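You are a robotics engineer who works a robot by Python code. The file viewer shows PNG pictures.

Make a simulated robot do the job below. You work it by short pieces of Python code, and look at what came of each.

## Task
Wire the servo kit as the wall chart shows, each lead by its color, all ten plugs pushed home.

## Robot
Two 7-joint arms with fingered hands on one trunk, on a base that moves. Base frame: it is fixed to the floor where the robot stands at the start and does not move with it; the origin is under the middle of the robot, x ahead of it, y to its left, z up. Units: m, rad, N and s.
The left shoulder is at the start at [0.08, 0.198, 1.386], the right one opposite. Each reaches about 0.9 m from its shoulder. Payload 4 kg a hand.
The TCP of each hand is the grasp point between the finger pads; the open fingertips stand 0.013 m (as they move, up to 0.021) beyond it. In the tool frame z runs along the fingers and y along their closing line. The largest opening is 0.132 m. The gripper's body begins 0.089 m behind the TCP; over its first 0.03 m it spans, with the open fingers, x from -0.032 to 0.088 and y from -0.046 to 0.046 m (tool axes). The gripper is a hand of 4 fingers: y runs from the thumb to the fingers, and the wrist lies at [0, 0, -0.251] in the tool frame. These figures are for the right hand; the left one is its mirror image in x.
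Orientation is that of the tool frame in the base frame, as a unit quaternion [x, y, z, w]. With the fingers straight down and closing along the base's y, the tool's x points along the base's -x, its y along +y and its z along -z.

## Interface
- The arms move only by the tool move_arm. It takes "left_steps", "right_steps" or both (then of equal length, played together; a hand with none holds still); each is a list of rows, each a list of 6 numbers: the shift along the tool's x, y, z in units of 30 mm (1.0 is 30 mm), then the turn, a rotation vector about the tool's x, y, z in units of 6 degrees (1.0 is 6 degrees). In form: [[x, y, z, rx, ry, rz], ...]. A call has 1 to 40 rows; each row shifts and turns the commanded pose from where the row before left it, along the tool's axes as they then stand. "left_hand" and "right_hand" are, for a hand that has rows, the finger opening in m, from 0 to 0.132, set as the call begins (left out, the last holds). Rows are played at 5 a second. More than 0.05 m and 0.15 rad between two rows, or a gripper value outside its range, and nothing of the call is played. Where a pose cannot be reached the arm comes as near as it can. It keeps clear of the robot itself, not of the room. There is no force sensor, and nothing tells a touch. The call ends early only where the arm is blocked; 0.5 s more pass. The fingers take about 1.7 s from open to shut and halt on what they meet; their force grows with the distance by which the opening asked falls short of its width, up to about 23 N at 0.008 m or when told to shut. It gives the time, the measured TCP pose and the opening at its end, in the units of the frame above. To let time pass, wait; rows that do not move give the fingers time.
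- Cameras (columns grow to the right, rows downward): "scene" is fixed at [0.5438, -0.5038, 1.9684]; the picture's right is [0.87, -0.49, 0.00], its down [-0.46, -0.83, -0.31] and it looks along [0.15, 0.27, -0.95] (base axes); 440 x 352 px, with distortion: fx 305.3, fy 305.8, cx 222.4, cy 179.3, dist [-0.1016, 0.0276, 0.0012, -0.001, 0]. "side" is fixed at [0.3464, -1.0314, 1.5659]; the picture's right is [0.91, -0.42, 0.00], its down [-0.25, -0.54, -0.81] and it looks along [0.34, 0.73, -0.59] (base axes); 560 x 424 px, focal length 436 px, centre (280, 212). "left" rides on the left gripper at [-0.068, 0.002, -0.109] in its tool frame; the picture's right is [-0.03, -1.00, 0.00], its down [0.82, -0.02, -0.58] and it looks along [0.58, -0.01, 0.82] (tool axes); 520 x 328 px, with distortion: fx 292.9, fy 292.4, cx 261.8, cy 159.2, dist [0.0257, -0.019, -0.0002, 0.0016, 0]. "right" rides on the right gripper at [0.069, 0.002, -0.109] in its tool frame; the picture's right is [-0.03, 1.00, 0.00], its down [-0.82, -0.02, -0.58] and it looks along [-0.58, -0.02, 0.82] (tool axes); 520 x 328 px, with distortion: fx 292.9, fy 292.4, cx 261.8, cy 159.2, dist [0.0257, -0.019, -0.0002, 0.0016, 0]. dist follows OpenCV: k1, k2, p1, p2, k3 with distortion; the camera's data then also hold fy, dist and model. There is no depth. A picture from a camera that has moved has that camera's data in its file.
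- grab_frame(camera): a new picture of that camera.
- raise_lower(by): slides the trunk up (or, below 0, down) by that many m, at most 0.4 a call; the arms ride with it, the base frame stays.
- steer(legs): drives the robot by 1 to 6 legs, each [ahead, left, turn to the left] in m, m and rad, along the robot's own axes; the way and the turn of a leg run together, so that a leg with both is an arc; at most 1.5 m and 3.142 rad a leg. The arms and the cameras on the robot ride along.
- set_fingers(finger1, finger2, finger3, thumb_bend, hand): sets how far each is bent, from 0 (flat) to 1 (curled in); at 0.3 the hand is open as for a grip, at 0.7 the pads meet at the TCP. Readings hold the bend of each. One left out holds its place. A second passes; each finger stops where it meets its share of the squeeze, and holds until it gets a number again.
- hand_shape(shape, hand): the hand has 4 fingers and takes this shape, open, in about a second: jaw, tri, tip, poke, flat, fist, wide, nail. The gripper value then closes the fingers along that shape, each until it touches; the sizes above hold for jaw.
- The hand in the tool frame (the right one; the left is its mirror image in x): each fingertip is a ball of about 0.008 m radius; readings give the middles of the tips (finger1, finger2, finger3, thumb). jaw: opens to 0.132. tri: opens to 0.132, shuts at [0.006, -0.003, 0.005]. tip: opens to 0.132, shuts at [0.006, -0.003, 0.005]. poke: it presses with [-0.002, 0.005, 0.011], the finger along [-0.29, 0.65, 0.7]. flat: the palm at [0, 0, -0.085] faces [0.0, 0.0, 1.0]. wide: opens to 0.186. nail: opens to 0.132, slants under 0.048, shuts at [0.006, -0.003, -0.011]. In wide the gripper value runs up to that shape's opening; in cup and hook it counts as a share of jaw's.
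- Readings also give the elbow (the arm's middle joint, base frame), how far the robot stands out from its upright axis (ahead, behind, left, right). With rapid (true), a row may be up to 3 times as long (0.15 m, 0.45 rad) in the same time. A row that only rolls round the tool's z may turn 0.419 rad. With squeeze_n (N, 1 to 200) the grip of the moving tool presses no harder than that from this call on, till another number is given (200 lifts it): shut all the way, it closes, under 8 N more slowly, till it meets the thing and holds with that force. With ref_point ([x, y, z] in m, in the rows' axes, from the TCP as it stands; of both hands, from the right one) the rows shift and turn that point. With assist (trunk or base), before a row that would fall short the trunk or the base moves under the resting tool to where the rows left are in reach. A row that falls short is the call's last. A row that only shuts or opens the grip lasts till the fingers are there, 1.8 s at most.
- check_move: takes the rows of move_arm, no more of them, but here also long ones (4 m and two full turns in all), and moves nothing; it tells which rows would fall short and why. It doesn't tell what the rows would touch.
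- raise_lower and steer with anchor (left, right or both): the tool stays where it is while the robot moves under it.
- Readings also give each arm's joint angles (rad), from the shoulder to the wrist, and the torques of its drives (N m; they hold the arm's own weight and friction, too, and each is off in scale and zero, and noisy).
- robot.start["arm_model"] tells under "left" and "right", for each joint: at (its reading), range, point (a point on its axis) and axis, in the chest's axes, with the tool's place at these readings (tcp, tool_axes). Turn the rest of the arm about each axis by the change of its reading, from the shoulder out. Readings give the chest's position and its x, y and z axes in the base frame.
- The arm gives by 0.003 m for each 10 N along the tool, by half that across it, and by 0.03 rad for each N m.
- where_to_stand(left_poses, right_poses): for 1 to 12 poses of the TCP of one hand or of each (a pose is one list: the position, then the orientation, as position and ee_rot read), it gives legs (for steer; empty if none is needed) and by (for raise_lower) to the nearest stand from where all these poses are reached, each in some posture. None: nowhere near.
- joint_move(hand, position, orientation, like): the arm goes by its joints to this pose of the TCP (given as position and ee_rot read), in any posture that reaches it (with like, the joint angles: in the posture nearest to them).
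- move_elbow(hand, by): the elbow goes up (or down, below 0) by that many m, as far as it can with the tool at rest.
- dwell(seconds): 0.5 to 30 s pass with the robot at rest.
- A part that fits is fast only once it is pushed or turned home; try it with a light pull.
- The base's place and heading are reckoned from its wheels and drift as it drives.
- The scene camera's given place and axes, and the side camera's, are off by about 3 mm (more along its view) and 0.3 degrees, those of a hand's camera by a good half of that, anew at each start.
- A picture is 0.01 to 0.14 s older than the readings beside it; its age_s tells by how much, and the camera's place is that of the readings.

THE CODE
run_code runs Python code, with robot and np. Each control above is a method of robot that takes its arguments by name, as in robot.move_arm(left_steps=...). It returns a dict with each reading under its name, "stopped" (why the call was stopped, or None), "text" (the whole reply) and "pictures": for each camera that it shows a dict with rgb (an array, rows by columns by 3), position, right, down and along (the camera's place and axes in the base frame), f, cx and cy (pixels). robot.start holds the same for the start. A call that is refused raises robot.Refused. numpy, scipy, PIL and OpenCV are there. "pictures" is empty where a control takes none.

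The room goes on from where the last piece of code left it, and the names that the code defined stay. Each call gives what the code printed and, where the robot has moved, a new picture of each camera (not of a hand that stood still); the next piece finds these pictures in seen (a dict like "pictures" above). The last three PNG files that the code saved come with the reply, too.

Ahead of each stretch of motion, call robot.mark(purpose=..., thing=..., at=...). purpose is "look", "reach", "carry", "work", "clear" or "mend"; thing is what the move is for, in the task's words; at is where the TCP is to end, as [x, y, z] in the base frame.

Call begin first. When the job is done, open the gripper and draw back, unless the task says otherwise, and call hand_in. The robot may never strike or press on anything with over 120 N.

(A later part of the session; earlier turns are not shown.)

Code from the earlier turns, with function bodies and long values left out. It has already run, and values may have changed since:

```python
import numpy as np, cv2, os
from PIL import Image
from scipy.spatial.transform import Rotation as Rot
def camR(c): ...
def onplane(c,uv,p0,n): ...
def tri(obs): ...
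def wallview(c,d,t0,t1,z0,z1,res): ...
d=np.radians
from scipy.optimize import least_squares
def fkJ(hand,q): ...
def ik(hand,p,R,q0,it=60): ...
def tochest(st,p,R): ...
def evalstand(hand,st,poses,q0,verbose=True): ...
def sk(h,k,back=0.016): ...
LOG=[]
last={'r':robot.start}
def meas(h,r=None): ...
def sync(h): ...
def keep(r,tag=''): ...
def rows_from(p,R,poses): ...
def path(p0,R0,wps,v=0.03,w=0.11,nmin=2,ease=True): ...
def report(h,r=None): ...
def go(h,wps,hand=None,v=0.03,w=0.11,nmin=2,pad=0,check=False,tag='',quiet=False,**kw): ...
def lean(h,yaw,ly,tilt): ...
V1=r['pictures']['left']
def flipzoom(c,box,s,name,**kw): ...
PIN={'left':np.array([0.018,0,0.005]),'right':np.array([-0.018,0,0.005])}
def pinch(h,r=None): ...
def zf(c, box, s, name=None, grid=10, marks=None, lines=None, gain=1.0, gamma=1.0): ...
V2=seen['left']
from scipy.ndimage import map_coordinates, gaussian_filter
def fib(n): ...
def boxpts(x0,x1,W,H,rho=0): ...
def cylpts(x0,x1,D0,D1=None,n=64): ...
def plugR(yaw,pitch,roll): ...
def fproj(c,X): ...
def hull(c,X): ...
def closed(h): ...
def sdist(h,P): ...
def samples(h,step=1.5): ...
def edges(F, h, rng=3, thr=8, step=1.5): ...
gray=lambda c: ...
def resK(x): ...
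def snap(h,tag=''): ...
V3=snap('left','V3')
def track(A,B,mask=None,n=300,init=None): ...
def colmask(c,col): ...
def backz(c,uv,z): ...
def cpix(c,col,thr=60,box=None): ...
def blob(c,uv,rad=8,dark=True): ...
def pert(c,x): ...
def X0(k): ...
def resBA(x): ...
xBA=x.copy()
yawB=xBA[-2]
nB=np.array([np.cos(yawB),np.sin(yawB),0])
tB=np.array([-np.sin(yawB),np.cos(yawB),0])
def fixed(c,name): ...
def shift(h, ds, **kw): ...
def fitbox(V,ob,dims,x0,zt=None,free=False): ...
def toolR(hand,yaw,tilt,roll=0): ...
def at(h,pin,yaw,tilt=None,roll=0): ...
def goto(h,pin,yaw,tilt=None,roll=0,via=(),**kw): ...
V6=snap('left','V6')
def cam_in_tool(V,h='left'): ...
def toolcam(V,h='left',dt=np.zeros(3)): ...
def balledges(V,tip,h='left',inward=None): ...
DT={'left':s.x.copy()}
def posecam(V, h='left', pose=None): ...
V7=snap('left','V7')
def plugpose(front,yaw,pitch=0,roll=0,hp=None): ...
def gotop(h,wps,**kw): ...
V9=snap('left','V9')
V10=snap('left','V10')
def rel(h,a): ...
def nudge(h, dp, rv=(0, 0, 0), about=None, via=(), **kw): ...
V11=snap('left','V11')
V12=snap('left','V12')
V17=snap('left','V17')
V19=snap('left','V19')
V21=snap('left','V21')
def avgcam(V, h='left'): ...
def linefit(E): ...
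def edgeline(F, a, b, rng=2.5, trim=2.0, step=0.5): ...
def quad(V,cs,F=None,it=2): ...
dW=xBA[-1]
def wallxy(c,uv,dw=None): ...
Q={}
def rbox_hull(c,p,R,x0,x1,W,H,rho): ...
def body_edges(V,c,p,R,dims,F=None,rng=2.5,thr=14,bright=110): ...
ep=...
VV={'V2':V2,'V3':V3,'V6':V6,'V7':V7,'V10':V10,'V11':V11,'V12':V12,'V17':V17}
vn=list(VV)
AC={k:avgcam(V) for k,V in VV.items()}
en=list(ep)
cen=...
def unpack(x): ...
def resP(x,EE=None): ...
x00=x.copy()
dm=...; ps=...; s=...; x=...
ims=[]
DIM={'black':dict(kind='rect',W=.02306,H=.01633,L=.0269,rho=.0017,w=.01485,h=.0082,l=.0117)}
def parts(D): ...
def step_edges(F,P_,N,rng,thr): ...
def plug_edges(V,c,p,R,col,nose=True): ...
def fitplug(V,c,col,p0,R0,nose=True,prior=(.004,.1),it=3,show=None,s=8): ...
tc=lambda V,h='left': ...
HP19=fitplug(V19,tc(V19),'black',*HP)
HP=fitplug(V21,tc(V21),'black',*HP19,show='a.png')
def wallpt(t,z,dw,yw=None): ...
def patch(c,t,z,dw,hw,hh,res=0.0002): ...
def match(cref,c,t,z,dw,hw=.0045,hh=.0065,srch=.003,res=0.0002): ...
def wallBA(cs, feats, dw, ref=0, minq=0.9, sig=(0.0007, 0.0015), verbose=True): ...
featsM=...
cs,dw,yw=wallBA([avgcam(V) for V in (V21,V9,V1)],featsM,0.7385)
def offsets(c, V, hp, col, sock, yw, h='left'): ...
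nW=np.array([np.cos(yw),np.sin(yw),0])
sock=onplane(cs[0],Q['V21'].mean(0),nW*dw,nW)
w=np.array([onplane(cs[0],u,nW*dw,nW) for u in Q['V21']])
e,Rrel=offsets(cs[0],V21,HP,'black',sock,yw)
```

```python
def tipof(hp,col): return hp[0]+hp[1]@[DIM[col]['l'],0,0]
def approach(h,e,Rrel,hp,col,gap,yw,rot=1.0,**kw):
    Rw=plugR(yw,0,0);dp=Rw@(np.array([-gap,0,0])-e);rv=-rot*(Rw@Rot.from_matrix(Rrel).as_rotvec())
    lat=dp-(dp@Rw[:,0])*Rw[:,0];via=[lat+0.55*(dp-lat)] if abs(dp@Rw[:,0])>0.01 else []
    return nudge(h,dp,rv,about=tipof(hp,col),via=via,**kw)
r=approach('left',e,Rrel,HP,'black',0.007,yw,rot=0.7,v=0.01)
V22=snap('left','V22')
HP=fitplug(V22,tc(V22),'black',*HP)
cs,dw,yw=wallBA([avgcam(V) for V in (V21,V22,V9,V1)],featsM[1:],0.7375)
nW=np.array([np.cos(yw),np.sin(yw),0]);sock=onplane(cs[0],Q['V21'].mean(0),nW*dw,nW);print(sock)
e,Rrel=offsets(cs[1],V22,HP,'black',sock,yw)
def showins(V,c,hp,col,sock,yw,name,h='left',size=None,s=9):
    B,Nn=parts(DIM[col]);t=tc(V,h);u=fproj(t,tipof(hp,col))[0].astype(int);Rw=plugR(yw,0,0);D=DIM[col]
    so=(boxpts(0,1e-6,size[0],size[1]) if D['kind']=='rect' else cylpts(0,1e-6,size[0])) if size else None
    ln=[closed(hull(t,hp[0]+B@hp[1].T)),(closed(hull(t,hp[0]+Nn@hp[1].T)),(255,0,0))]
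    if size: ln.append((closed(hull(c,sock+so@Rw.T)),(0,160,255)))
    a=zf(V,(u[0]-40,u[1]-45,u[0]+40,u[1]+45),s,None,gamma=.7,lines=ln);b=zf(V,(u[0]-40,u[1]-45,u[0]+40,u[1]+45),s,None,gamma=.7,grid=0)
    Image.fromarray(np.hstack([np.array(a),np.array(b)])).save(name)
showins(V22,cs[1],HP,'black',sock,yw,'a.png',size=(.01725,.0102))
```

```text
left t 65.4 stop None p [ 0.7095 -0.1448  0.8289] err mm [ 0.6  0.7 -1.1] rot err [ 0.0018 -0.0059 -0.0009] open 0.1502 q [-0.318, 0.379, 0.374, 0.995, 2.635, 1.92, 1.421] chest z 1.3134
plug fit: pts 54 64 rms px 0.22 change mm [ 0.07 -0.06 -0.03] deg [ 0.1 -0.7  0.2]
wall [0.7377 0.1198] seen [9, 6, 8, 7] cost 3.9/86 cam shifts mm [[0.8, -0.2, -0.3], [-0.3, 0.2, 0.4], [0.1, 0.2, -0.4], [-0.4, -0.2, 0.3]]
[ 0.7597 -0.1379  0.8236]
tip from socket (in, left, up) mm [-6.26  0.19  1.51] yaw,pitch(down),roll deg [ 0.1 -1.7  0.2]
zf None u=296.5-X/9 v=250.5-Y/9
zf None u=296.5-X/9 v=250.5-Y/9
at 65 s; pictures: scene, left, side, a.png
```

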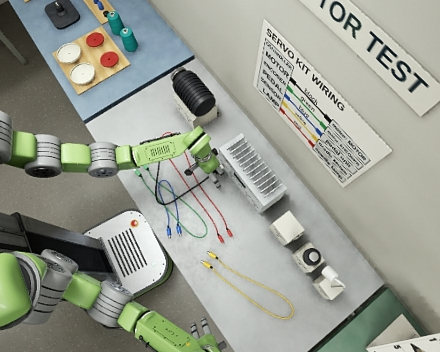

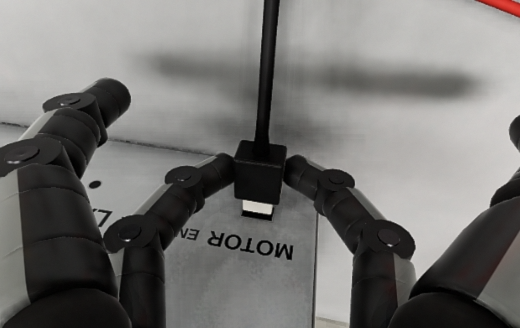

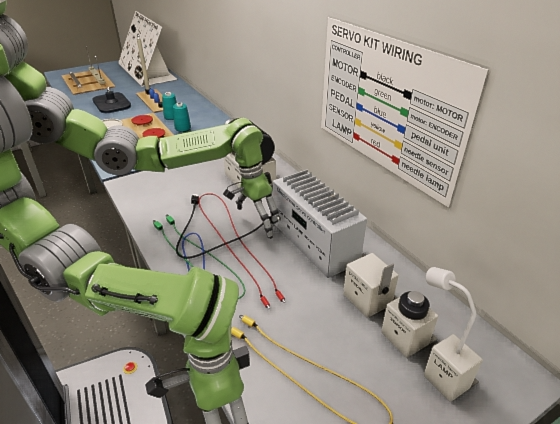

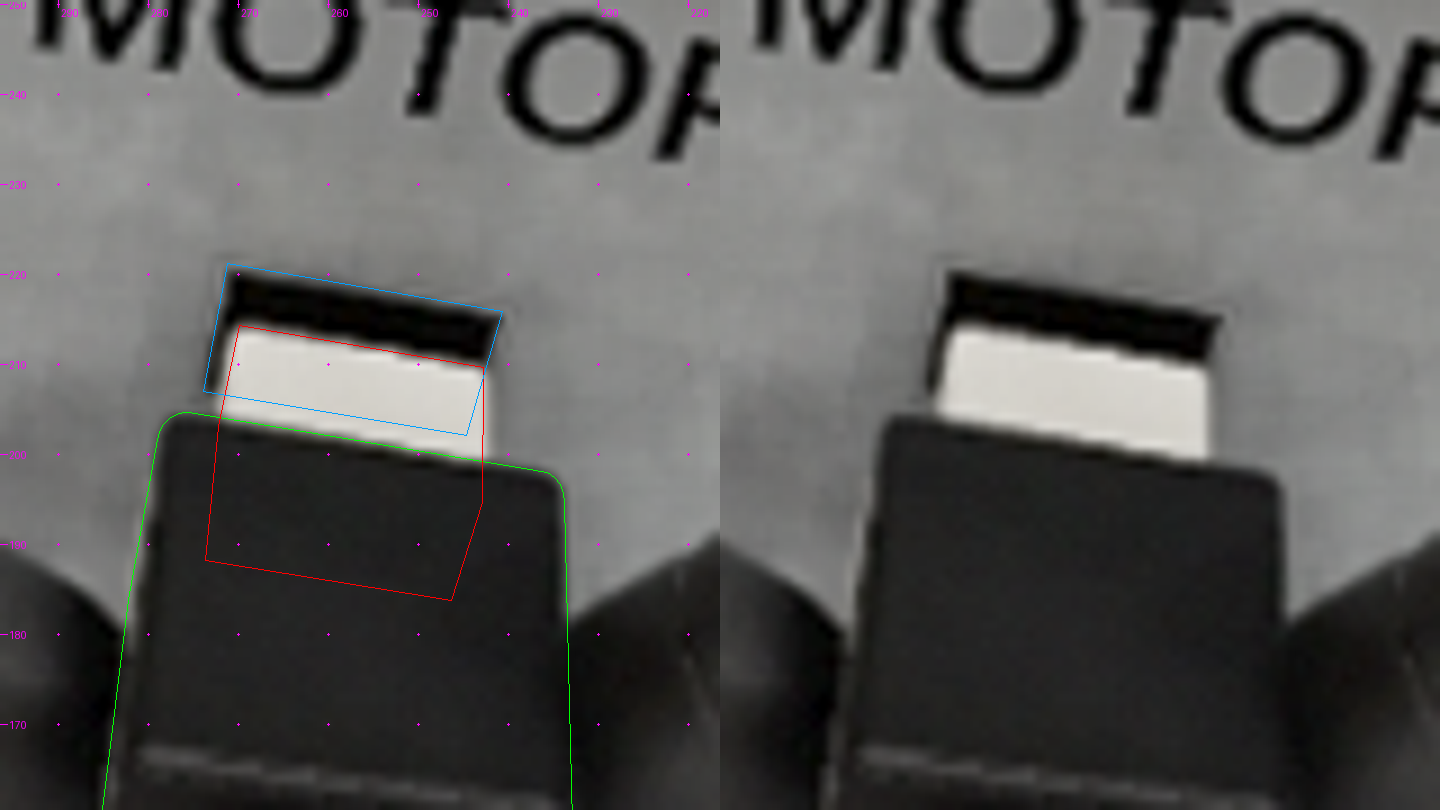

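```python
robot.mark(purpose='work',thing='black plug into controller MOTOR',at=[float(v) for v in meas('left')[0]+0.018*nW])
Rw=plugR(yw,0,0)
r=nudge('left',Rw@[0.0095,-0.0002,-0.0017],Rw@[0,d(0.6),0],about=tipof(HP,'black'),via=[Rw@[0.003,-0.0002,-0.0017]],v=0.003)
print(r['left_fingertips'],r['left_joint torques'])
V23=snap('left','V23')
cs,dw,yw=wallBA([avgcam(V) for V in (V21,V23,V22,V9,V1)],featsM[1:],0.7375)
nW=np.array([np.cos(yw),np.sin(yw),0]);sock=onplane(cs[0],Q['V21'].mean(0),nW*dw,nW);print(sock)
e,Rrel=offsets(cs[1],V23,HP,'black',sock,yw)
showins(V23,cs[1],HP,'black',sock,yw,'a.png',size=(.01725,.0102))
```

```text
left t 66.9 stop None p [ 0.7125 -0.1437  0.8267] err mm [-5.9  0.9 -2.1] rot err [-0.0005  0.0038  0.0012] open 0.1502 q [-0.311, 0.431, 0.346, 0.941, 2.651, 1.908, 1.421] chest z 1.3127
[[-0.0177, 0.063, 0.0059], [0.0178, 0.0165, 0.0067], [0.0178, -0.0179, 0.0056], [-0.0183, -0.1009, -0.015]] [1.43, 20.25, 14.97, 8.65, -0.72, -1.38, 0.08]
wall [0.7375 0.1198] seen [9, 6, 6, 8, 7] cost 4.4/104 cam shifts mm [[0.7, -0.2, -0.5], [0.3, -0.1, 0.4], [-0.5, 0.3, 0.3], [0.0, 0.3, -0.5], [-0.4, -0.3, 0.2]]
[ 0.7594 -0.1378  0.8235]
tip from socket (in, left, up) mm [-0.93  0.02 -1.28] yaw,pitch(down),roll deg [ 0.1 -0.6  0.2]
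zf None u=296.5-X/9 v=250.5-Y/9
zf None u=296.5-X/9 v=250.5-Y/9
at 67 s; pictures: scene, left, side, a.png
```

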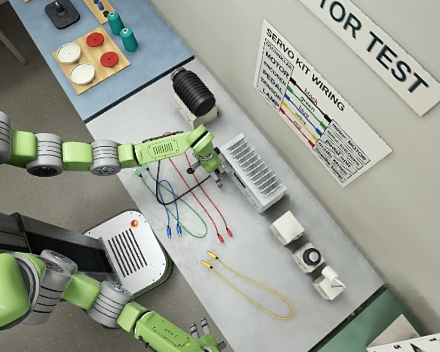

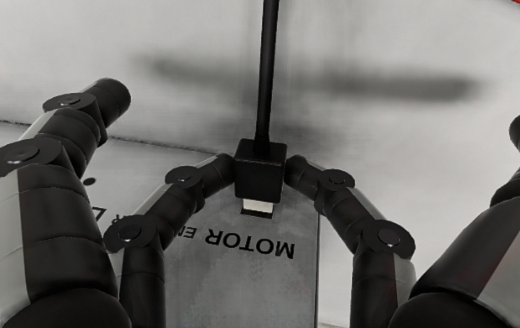

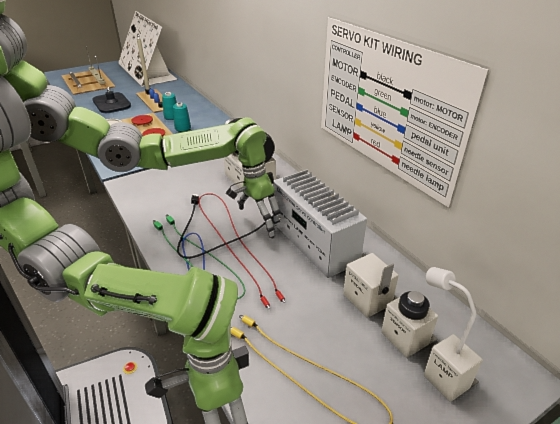

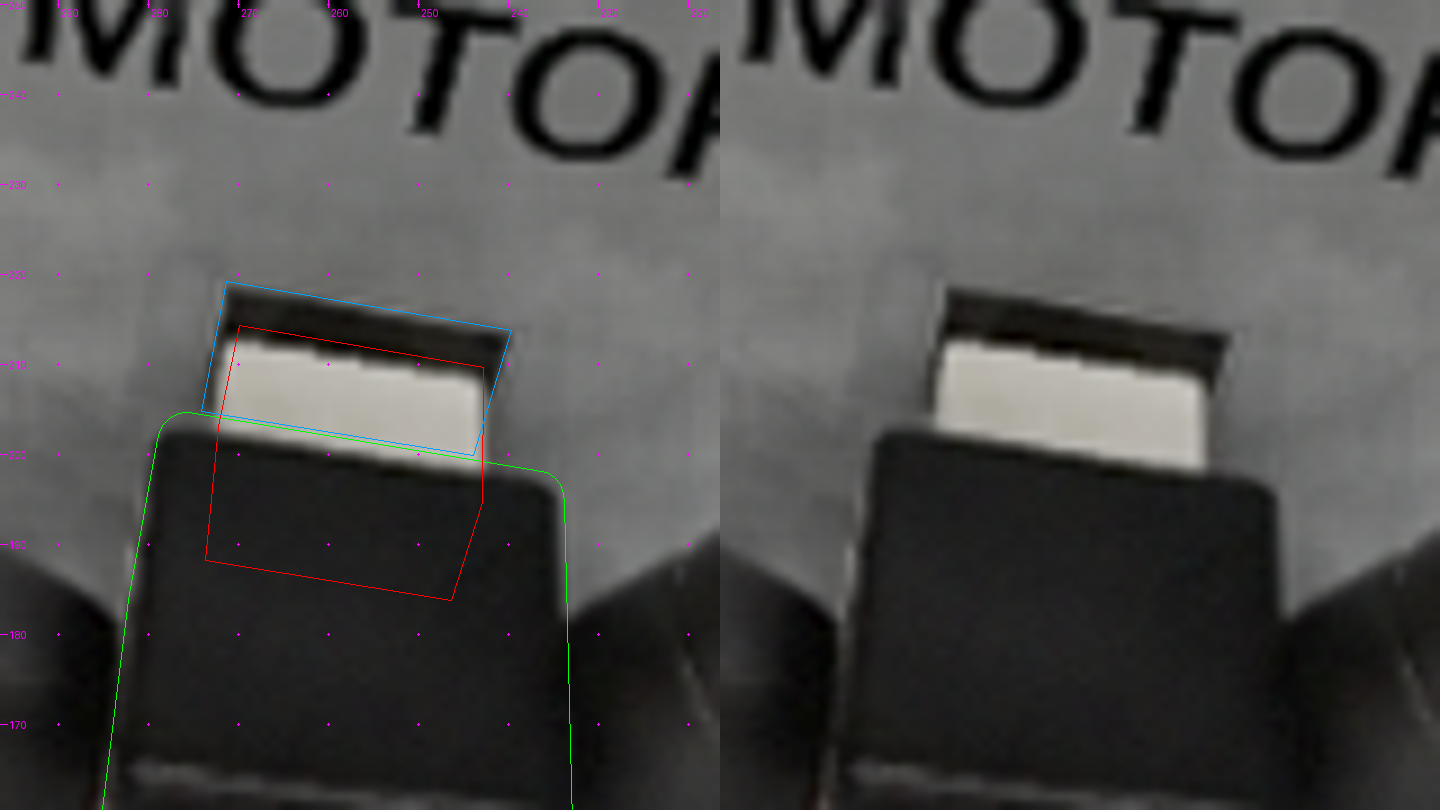

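```python
def plug_edges(V,c,p,R,col,nose=True):
    D=DIM[col];B,Nn=parts(D);hb=hull(c,p+B@R.T);hn=hull(c,p+Nn@R.T);G=gray(V)
    P_,N=samples(hb,1.0)
    if col=='black':
        o=map_coordinates(G,[(P_+3*N)[:,1],(P_+3*N)[:,0]],order=1);k=o>55;Eb=step_edges(-G,P_[k],N[k],2.5,35)
    else: Eb=step_edges(colF(V,col),P_,N,2.5,25)
    En=np.zeros((0,2))
    if nose:
        P_,N=samples(hn,0.7);k=sdist(hb,P_)>2.0;En=step_edges(G,P_[k],N[k],2.0,18)
    return Eb,En
HP23=fitplug(V23,tc(V23),'black',*HP,prior=(.001,.03))
e,Rrel=offsets(cs[1],V23,HP23,'black',sock,yw)
cp=tc(V23)['position'];Rt=camR(cs[1]).T@camR(tc(V23));rayv=Rw.T@Rt@(tipof(HP23,'black')-cp);k=1-e[0]/rayv[0];print('scale',k,'then up mm',1e3*(e[2]+(k-1)*rayv[2]))
for kk in ('W','H','L','rho','w','h','l'): DIM['black'][kk]*=k
print(DIM['black']);HP=(cp+k*(HP[0]-cp),HP[1])
r=nudge('left',Rw@[-0.0062,0,0.0018],via=[Rw@[-0.005,0,0.0]],v=0.003)
print(r['left_fingertips'],r['left_joint torques'])
def measure(tag,col,refs,feats,sockuv,size,h='left',show='a.png',prior=(.001,.04),nose=True):
    global HP,cs,dw,yw,nW,sock,Rw
    V=snap(h,tag);HP=fitplug(V,tc(V,h),col,*HP,prior=prior,nose=nose)
    cs,dw,yw=wallBA([avgcam(v,h) for v in (refs[0],V)+tuple(refs[1:])],feats,dw)
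    nW=np.array([np.cos(yw),np.sin(yw),0]);sock=onplane(cs[0],sockuv,nW*dw,nW);Rw=plugR(yw,0,0)
    e,Rrel=offsets(cs[1],V,HP,col,sock,yw,h);showins(V,cs[1],HP,col,sock,yw,show,h,size=size);return V,e,Rrel
V24,e,Rrel=measure('V24','black',(V21,V23,V22,V9,V1),featsM[1:],Q['V21'].mean(0),(.01725,.0102))
```

```text
plug fit: pts 128 63 rms px 0.22 change mm [-0.71 -0.17  0.36] deg [-1.2  0.5  0.1]
tip from socket (in, left, up) mm [-1.61  0.13 -1.83] yaw,pitch(down),roll deg [ 0.2 -0.1 -0.9]
scale 1.0131486540384544 then up mm -3.215285568090506
{'kind': 'rect', 'W': np.float64(0.02336320796212676), 'H': np.float64(0.016544717520447963), 'L': np.float64(0.027253698793634425), 'rho': np.float64(0.0017223527118653725), 'w': np.float64(0.01504525751247105), 'h': np.float64(0.008307818963115327), 'l': np.float64(0.011853839252249917)}
left t 69.0 stop None p [ 0.7096 -0.1434  0.8288] err mm [-2.7  1.9 -1.8] rot err [ 0.0019 -0.0002 -0.0004] open 0.1502 q [-0.314, 0.405, 0.363, 0.969, 2.639, 1.923, 1.415] chest z 1.3129
[[-0.0177, 0.063, 0.0059], [0.0178, 0.0165, 0.0067], [0.0178, -0.0179, 0.0056], [-0.0183, -0.1009, -0.015]] [0.14, 16.32, 12.71, 7.15, -0.05, 0.2, 0.07]
plug fit: pts 137 64 rms px 0.18 change mm [-0.5  -0.12  0.13] deg [-2.1 -0.2  0.2]
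wall [0.7374 0.1197] seen [9, 6, 6, 6, 8, 7] cost 4.6/122 cam shifts mm [[0.7, -0.1, -0.4], [0.0, -0.2, -0.2], [0.2, -0.0, 0.5], [-0.5, 0.3, 0.3], [0.0, 0.3, -0.4], [-0.4, -0.3, 0.3]]
tip from socket (in, left, up) mm [-2.71 -0.11 -0.58] yaw,pitch(down),roll deg [ 0.3 -1.1 -1.8]
zf None u=297.5-X/9 v=249.5-Y/9
zf None u=297.5-X/9 v=249.5-Y/9
at 69 s; pictures: scene, side, a.png
```

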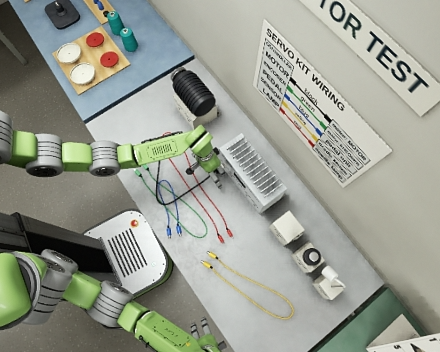

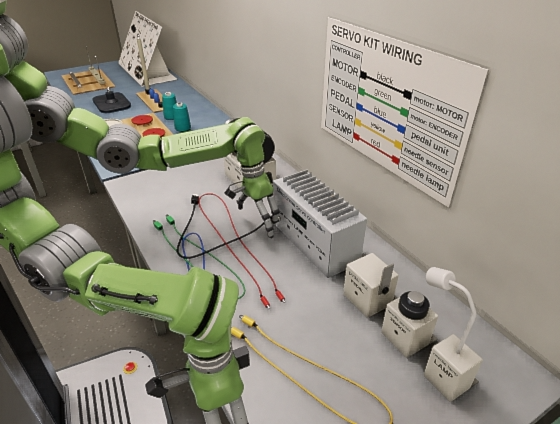

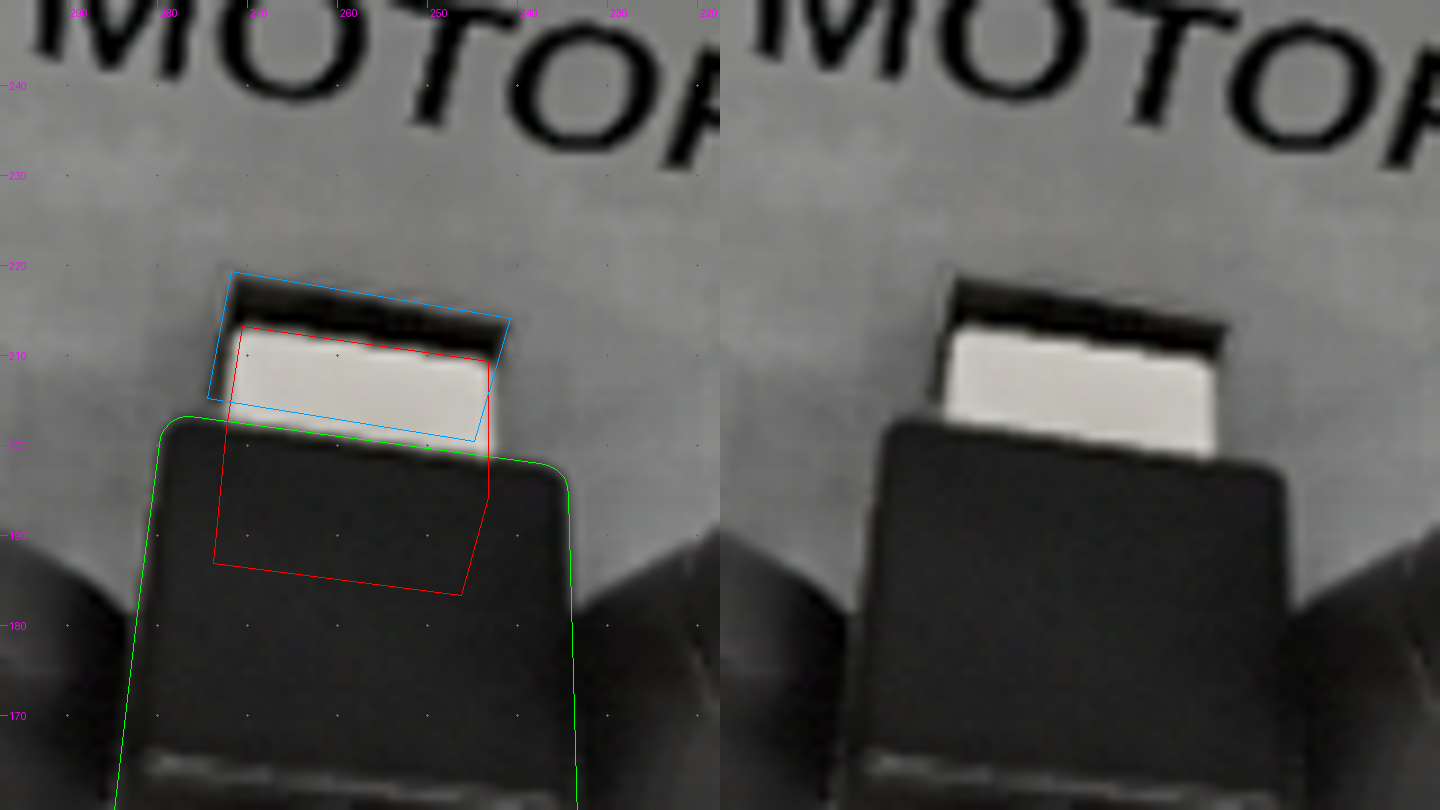

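```python
r=nudge('left',Rw@[0.0055,0.0001,0.0008],Rw@[d(1.5),0,0],about=tipof(HP,'black'),via=[Rw@[0.001,0.0001,0.0008]],v=0.002)
print(r['left_fingertips'],r['left_joint torques'])
V25,e,Rrel=measure('V25','black',(V21,V23,V22,V9,V1),featsM[1:],Q['V21'].mean(0),(.01725,.0102),nose=False,prior=(.001,.02))
```

```text
left t 74.1 stop None p [ 0.7145 -0.1431  0.83  ] err mm [-3.2  1.6 -1.4] rot err [-0.0045  0.006  -0.0022] open 0.1502 q [-0.318, 0.445, 0.349, 0.929, 2.621, 1.925, 1.417] chest z 1.313
[[-0.0177, 0.063, 0.0059], [0.0178, 0.0165, 0.0067], [0.0178, -0.0179, 0.0056], [-0.0183, -0.1009, -0.015]] [0.94, 18.53, 13.27, 7.0, -0.29, -0.6, 0.03]
plug fit: pts 133 0 rms px 0.16 change mm [-0.29  0.11 -0.15] deg [-2.2 -1.1 -0.5]
wall [0.7373 0.1197] seen [9, 6, 6, 6, 8, 7] cost 5.2/122 cam shifts mm [[0.7, -0.1, -0.6], [0.1, -0.4, 0.6], [0.2, 0.0, 0.3], [-0.5, 0.4, 0.1], [0.0, 0.3, -0.7], [-0.4, -0.3, 0.1]]
tip from socket (in, left, up) mm [ 1.87 -0.24  0.42] yaw,pitch(down),roll deg [-0.3 -1.8 -2.8]
zf None u=296.5-X/9 v=249.5-Y/9
zf None u=296.5-X/9 v=249.5-Y/9
at 74 s; pictures: scene, left, side, a.png
```

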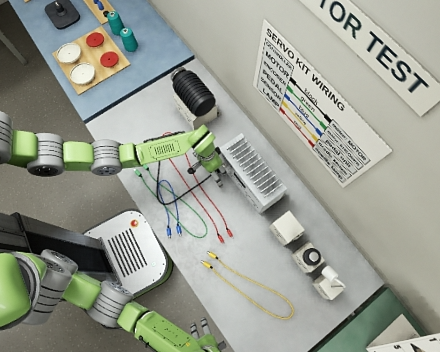

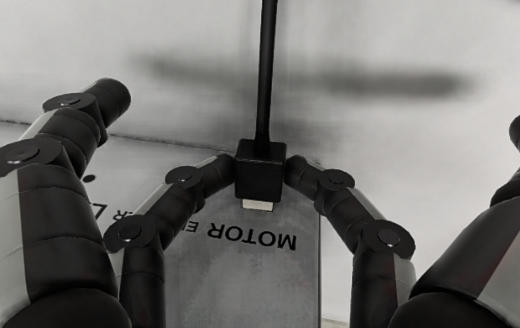

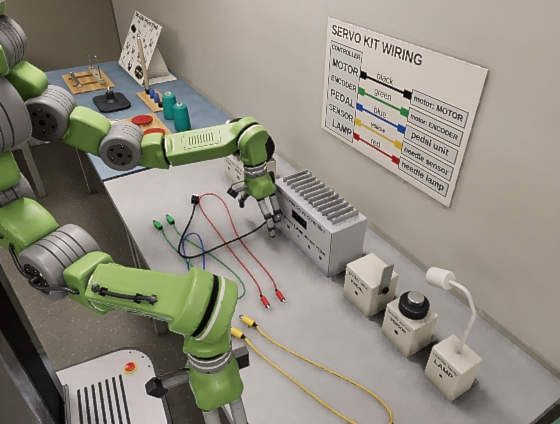

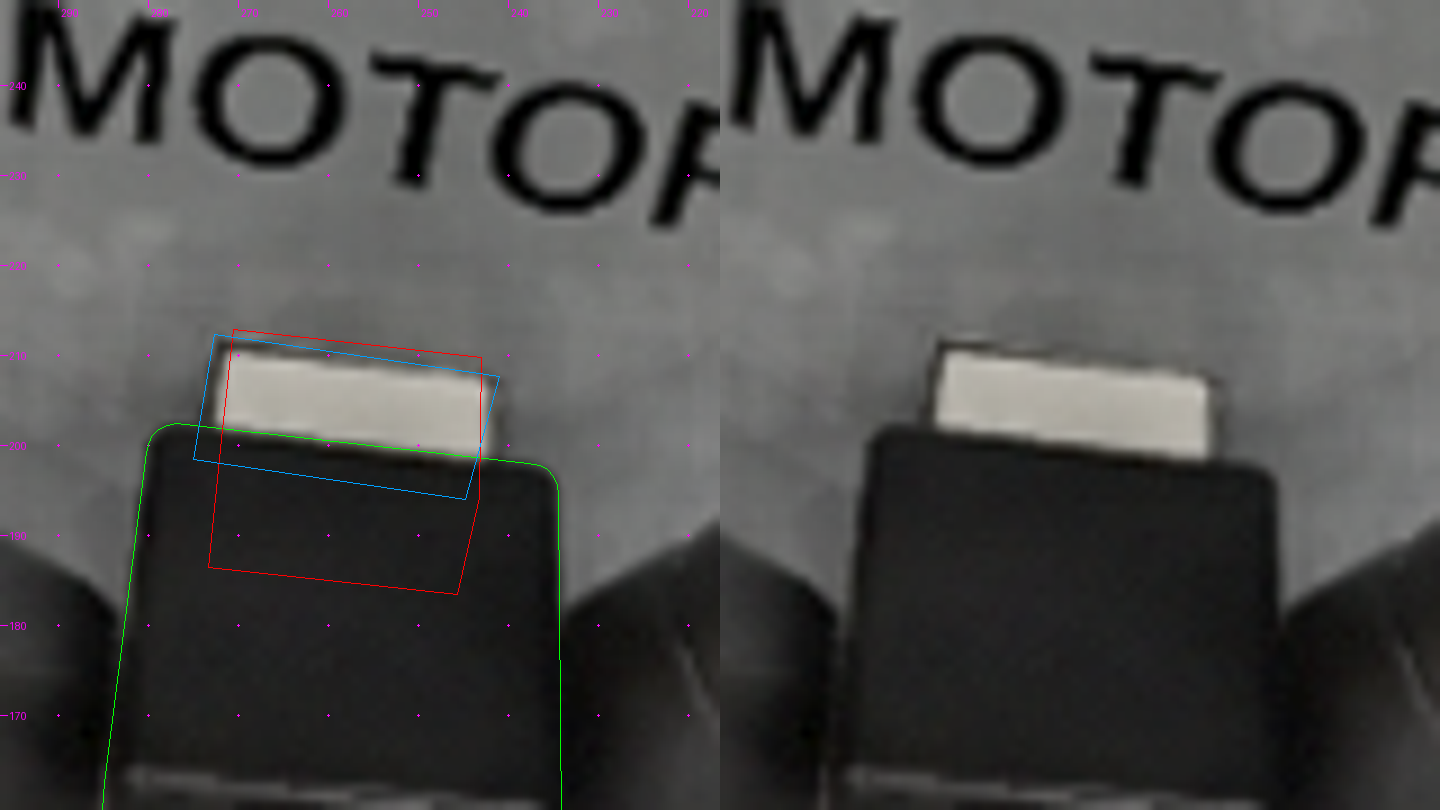

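```python
r=nudge('left',Rw@[0.006,0.0002,-0.0002],Rw@[d(3.5),0,0],about=tipof(HP,'black'),v=0.002,w=0.03)
print(r['left_fingertips'],r['left_joint torques'])
V26,e,Rrel=measure('V26','black',(V21,V22,V9),featsM[1:],Q['V21'].mean(0),(.01725,.0102),nose=False,prior=(.001,.02))
```

```text
left t 75.8 stop None p [ 0.7201 -0.1434  0.8298] err mm [-3.6  0.8 -1.4] rot err [-0.0016  0.0075  0.0005] open 0.1502 q [-0.34, 0.501, 0.325, 0.866, 2.564, 1.923, 1.433] chest z 1.314
[[-0.0177, 0.063, 0.0059], [0.0178, 0.0165, 0.0067], [0.0178, -0.0179, 0.0056], [-0.0183, -0.1009, -0.015]] [1.36, 20.24, 14.22, 8.55, -0.96, -1.34, 0.12]
plug fit: pts 97 0 rms px 0.25 change mm [-0.28  0.3  -0.56] deg [-0.7 -3.9 -0.1]
wall [0.7391 0.1178] seen [9, 5, 6, 8] cost 2.9/82 cam shifts mm [[0.5, -0.3, -0.4], [0.1, -0.2, 0.4], [-0.4, 0.2, 0.4], [-0.2, 0.3, -0.4]]
tip from socket (in, left, up) mm [ 5.08 -0.05  1.52] yaw,pitch(down),roll deg [-0.3 -5.5  0.3]
zf None u=295.5-X/9 v=251.5-Y/9
zf None u=295.5-X/9 v=251.5-Y/9
at 76 s; pictures: scene, left, side, a.png
```

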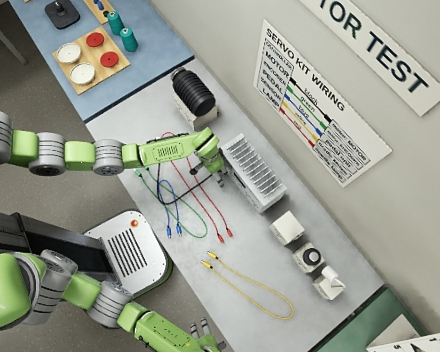

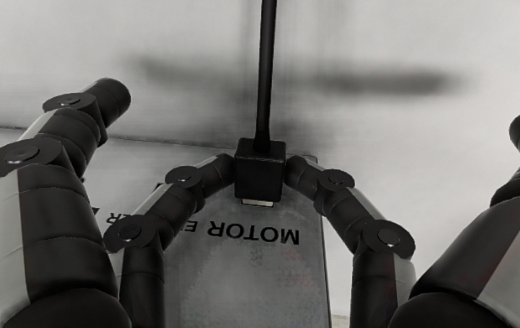

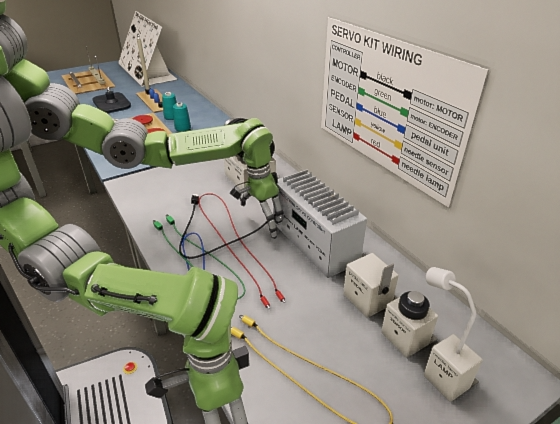

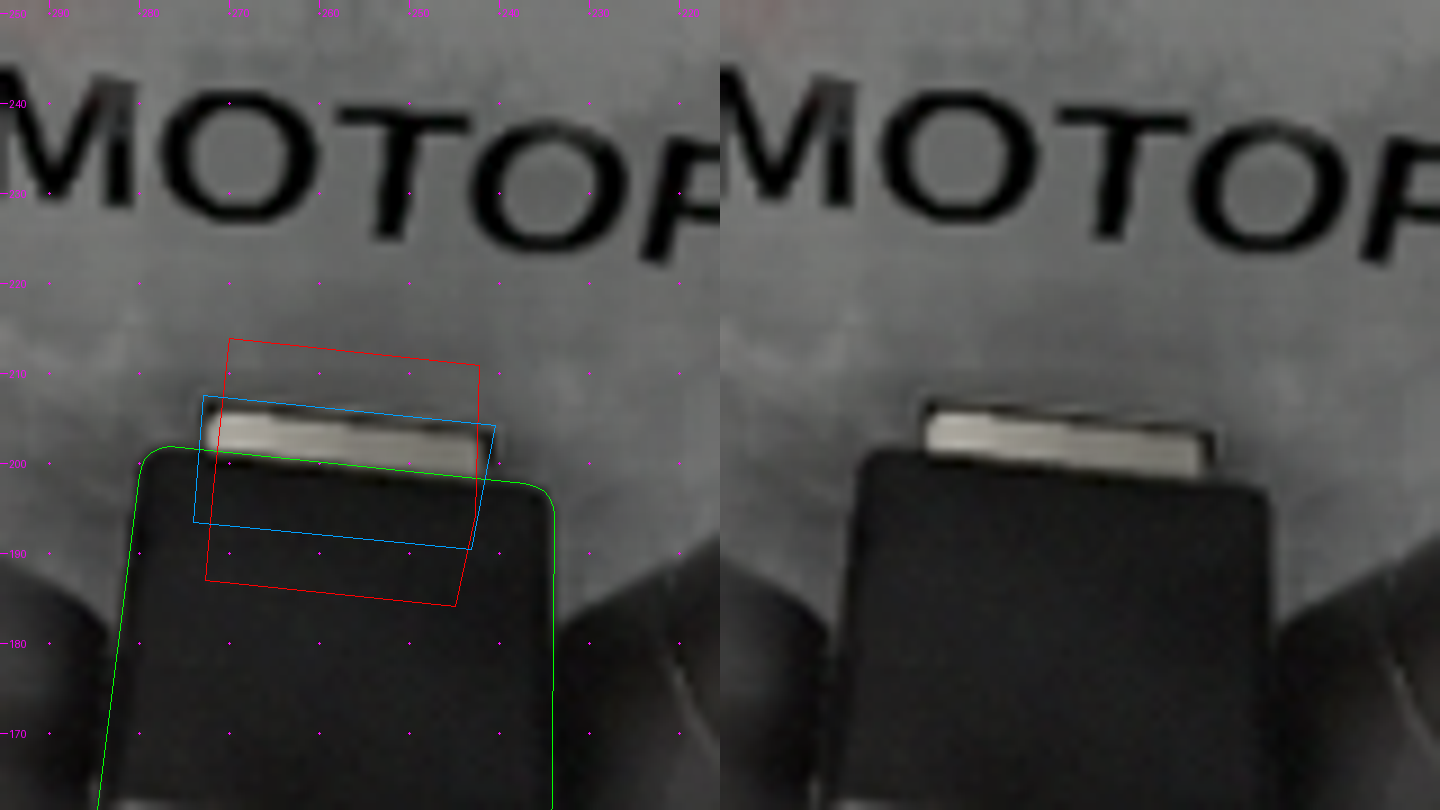

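```python
def force(h,r,r0):
    q=r[h+'_joint angles'];p,R,J,ps=fkJ(h,q);Rc=np.array(r['chest axes']).T;P_=p+R@PIN[h]
    Jv=np.cross(J[3:].T,P_-ps);dt=np.array(r[h+'_joint torques'])-np.array(r0[h+'_joint torques']);w=1/np.array([.6,1.0,.8,.5,.12,.12,.1])
    F=np.linalg.lstsq(Jv*w[:,None],dt*w,rcond=None)[0];return np.round(Rw.T@Rc@F,1)
for V in (V22,V23,V25,V26): print(force('left',V['r'],V24['r']))
cs,dw,yw=wallBA([avgcam(V) for V in (V21,V26,V23,V22,V9,V1)],featsM[1:],0.7375)
nW=np.array([np.cos(yw),np.sin(yw),0]);sock=onplane(cs[0],Q['V21'].mean(0),nW*dw,nW);Rw=plugR(yw,0,0)
e,Rrel=offsets(cs[1],V26,HP,'black',sock,yw)
for t in last['r']['left_fingertips'][1:3]: print('tip in plug frame mm',np.round(1e3*HP[1].T@(np.array(t)-HP[0]),1))
Image.fromarray(np.hstack([np.array(zf(V,(215,125,305,225),7,None,gamma=0.5)) for V in (V22,V25,V26)])).save('a.png')
```

```text
[ 0.3 -0.6 -1.2]
[ 7.4 -0.7 -0.1]
[ 4.1 -1.  -1.8]
[ 7.1  0.2 -0.2]
wall [0.7376 0.1194] seen [9, 5, 6, 6, 8, 7] cost 4.7/120 cam shifts mm [[0.8, -0.1, -0.5], [-0.1, -0.1, 0.2], [0.3, -0.1, 0.3], [-0.4, 0.3, 0.2], [0.1, 0.3, -0.6], [-0.4, -0.2, 0.2]]
tip from socket (in, left, up) mm [ 6.08 -0.12  0.61] yaw,pitch(down),roll deg [-0.4 -5.5  0.3]
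tip in plug frame mm [-15.5 -16.8   4.3]
tip in plug frame mm [-16.7  17.6   2.3]
zf None u=304.5-X/7 v=224.5-Y/7
zf None u=304.5-X/7 v=224.5-Y/7
zf None u=304.5-X/7 v=224.5-Y/7
at 76 s; pictures: a.png
```

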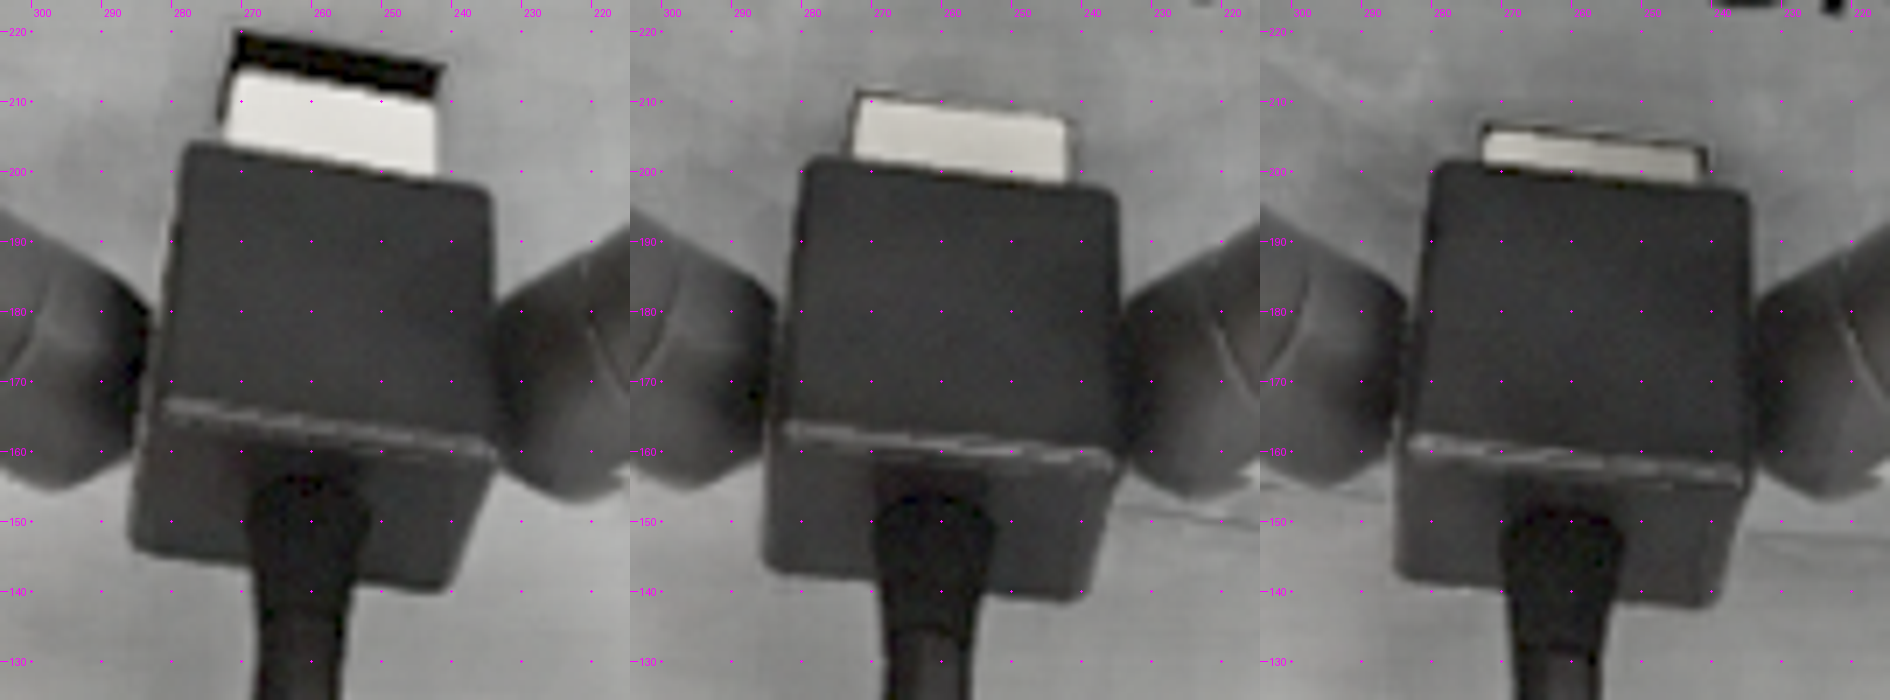

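```python
r=nudge('left',Rw@[0.0085,0.0,0.001],via=[Rw@[0.003,0,0.001]],v=0.0025)
print(r['left_fingertips'],r['left_joint torques'],force('left',r,V24['r']))
V27,e,Rrel=measure('V27','black',(V21,V23,V22,V9,V1),featsM[1:],Q['V21'].mean(0),(.01725,.0102),nose=False,prior=(.002,.03))
for t in last['r']['left_fingertips'][1:3]: print('tip in plug frame mm',np.round(1e3*HP[1].T@(np.array(t)-HP[0]),1))
```

```text
left t 77.1 stop None p [ 0.7276 -0.1415  0.8311] err mm [-4.6  1.7 -1.1] rot err [0.0001 0.0116 0.0005] open 0.1502 q [-0.335, 0.541, 0.304, 0.833, 2.573, 1.904, 1.436] chest z 1.314
[[-0.0177, 0.063, 0.0059], [0.0178, 0.0165, 0.0067], [0.0179, -0.0178, 0.006], [-0.0183, -0.1009, -0.015]] [1.87, 21.87, 15.3, 9.14, -0.94, -1.79, 0.08] [ 9.3 -0.8  0.1]
plug fit: pts 39 0 rms px 0.41 change mm [-5.08  0.11 -2.  ] deg [-1.3  0.5 -0.9]
wall [0.7376 0.12  ] seen [9, 5, 6, 6, 8, 7] cost 4.8/120 cam shifts mm [[0.8, -0.1, -0.4], [-0.3, -0.4, -0.1], [0.4, -0.0, 0.4], [-0.4, 0.3, 0.3], [0.1, 0.3, -0.5], [-0.4, -0.2, 0.2]]
tip from socket (in, left, up) mm [ 8.06 -0.34  2.78] yaw,pitch(down),roll deg [-1.3 -4.9 -0.9]
zf None u=295.5-X/9 v=246.5-Y/9
zf None u=295.5-X/9 v=246.5-Y/9
tip in plug frame mm [-10.3 -16.9   1.8]
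tip in plug frame mm [-11.9  17.4   0.1]
at 77 s; pictures: scene, left, side, a.png
```

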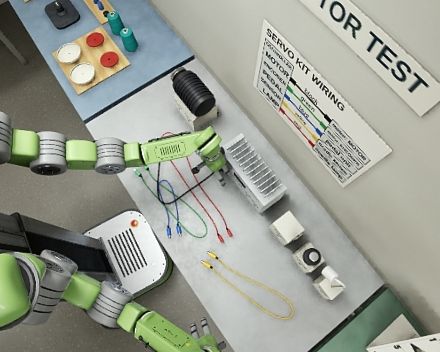

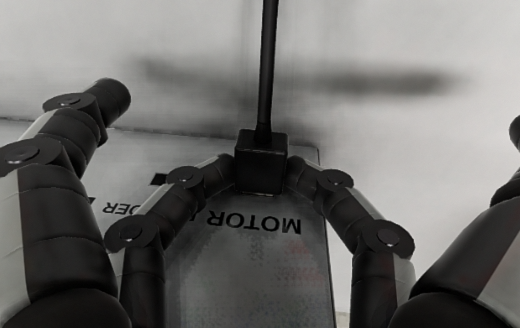

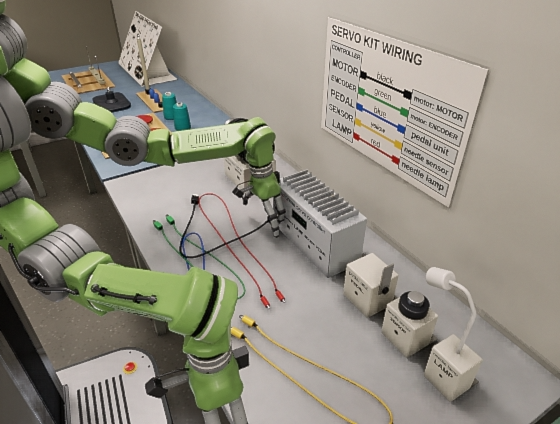

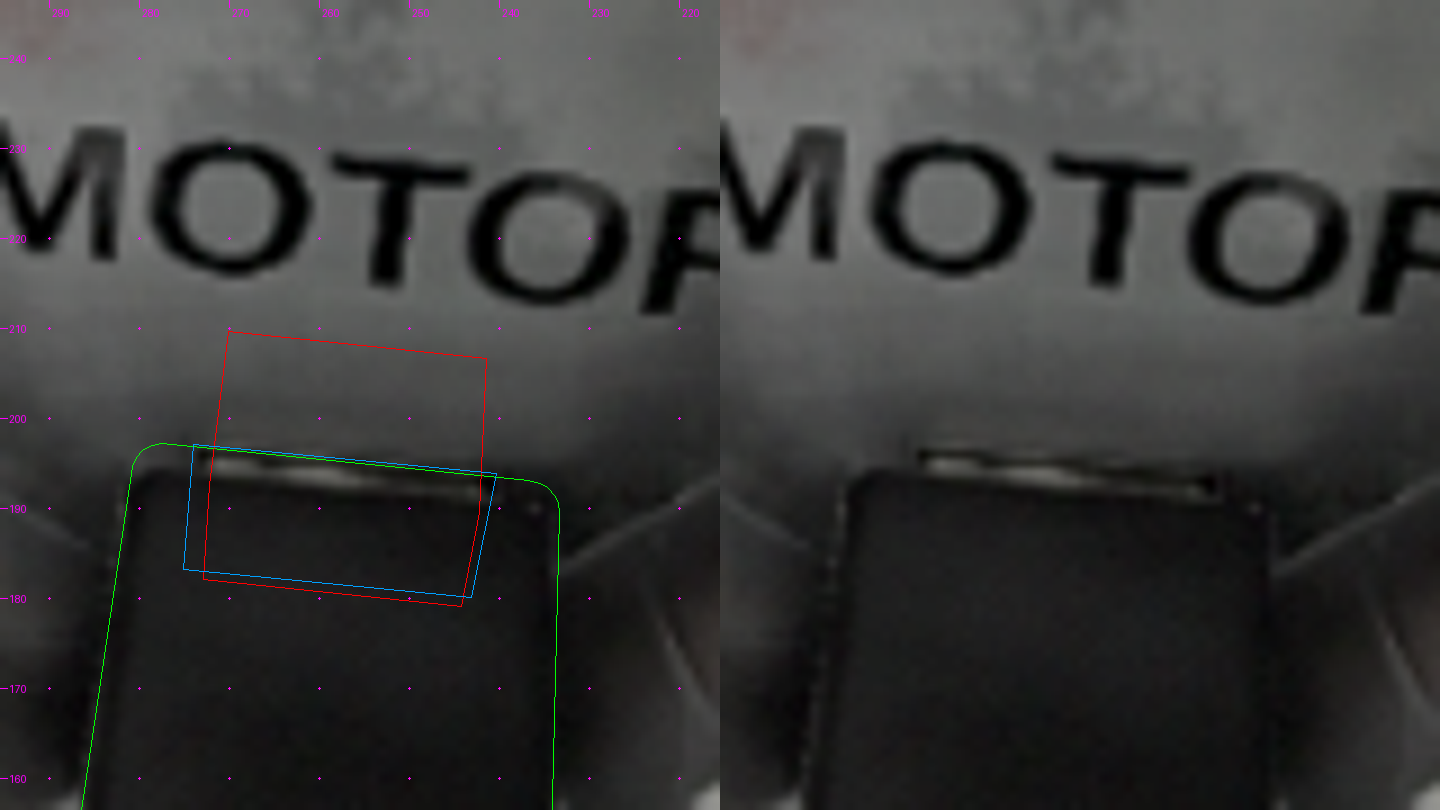

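```python
def pinchrel(c,V,h='left'):
    Rt=camR(c).T@camR(tc(V,h));pt=c['position']-Rt@tc(V,h)['position'];o=Rw.T@(pt+Rt@PIN[h]-sock);Rr=Rw.T@Rt
    sg=1 if h=='left' else -1
    print('pinch from socket (in,left,up) mm',np.round(1e3*o,1),'tilt %.1f roll %.1f yaw %.1f'%(np.degrees(np.arcsin(Rr[0,2])),-np.degrees(np.arcsin(Rr[2,1]))*sg,np.degrees(np.arctan2(Rr[0,1]*sg,-Rr[1,1]*sg))));return o
o=pinchrel(cs[1],V27)
r=nudge('left',Rw@[-0.0037,0,0],v=0.004)
r=keep(robot.set_fingers(finger2=0.6,finger3=0.6,hand='left'));print(r['left_fingertips'])
dp=np.array([-0.041,0,0])-o
r=nudge('left',Rw@dp,Rw@[d(5),0,0],v=0.008)
V28=snap('left','V28')
def wallmeas(V,refs,feats,sockuv,h='left'):
    global cs,dw,yw,nW,sock,Rw
    cs,dw,yw=wallBA([avgcam(v,h) for v in (refs[0],V)+tuple(refs[1:])],feats,dw)
    nW=np.array([np.cos(yw),np.sin(yw),0]);sock=onplane(cs[0],sockuv,nW*dw,nW);Rw=plugR(yw,0,0);return pinchrel(cs[1],V,h)
refsM=(V21,V23,V22,V9,V1)
o=wallmeas(V28,refsM,featsM[1:],Q['V21'].mean(0))
def seatfit(V,c,col,depth,name='a.png',prior=(.003,.06)):
    D=DIM[col];p,R=fitplug(V,c,col,sock+Rw@[depth-D['l'],0,0],Rw,nose=False,prior=prior,show=name);e=Rw.T@(p-sock)
    print('plug front from socket mm',np.round(1e3*e,2),'ypr',np.round(np.degrees(Rot.from_matrix(Rw.T@R).as_euler('ZYX')),1));return p,R
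pf,Rf=seatfit(V28,cs[1],'black',0.009)
```

```text
pinch from socket (in,left,up) mm [-14.8  -0.1   3.2] tilt 4.4 roll -5.1 yaw 1.1
left t 77.7 stop None p [ 0.7271 -0.1414  0.8314] err mm [-1.4  2.2 -0.8] rot err [-0.0016  0.0056  0.0026] open 0.1502 q [-0.337, 0.527, 0.312, 0.846, 2.567, 1.911, 1.435] chest z 1.3124
[[-0.0175, 0.0963, -0.0081], [0.0176, 0.0246, 0.0047], [0.0181, -0.0248, 0.0055], [-0.0183, -0.1009, -0.015]]
left t 80.6 stop None p [ 0.7011 -0.145   0.8273] err mm [-1.4  2.  -1.7] rot err [0.0014 0.0053 0.0027] open 0.1895 q [-0.396, 0.454, 0.365, 0.888, 2.438, 2.0, 1.44] chest z 1.3125
wall [0.7375 0.1193] seen [9, 7, 6, 6, 8, 7] cost 4.9/124 cam shifts mm [[0.8, -0.1, -0.6], [-0.1, -0.3, 0.2], [0.3, 0.0, 0.3], [-0.5, 0.4, 0.2], [0.1, 0.3, -0.6], [-0.4, -0.3, 0.2]]
pinch from socket (in,left,up) mm [-41.2  -0.5   0.2] tilt 4.7 roll -0.0 yaw 1.2
plug fit: pts 175 0 rms px 0.30 change mm [-2.2  -0.18  1.52] deg [-1.  -4.8 -1.8]
zf a.png u=311.5-X/8 v=279.5-Y/8
plug front from socket mm [-5.07  0.08  1.52] ypr [-1.8 -4.8 -0.9]
at 81 s; pictures: scene, left, side, a.png
```

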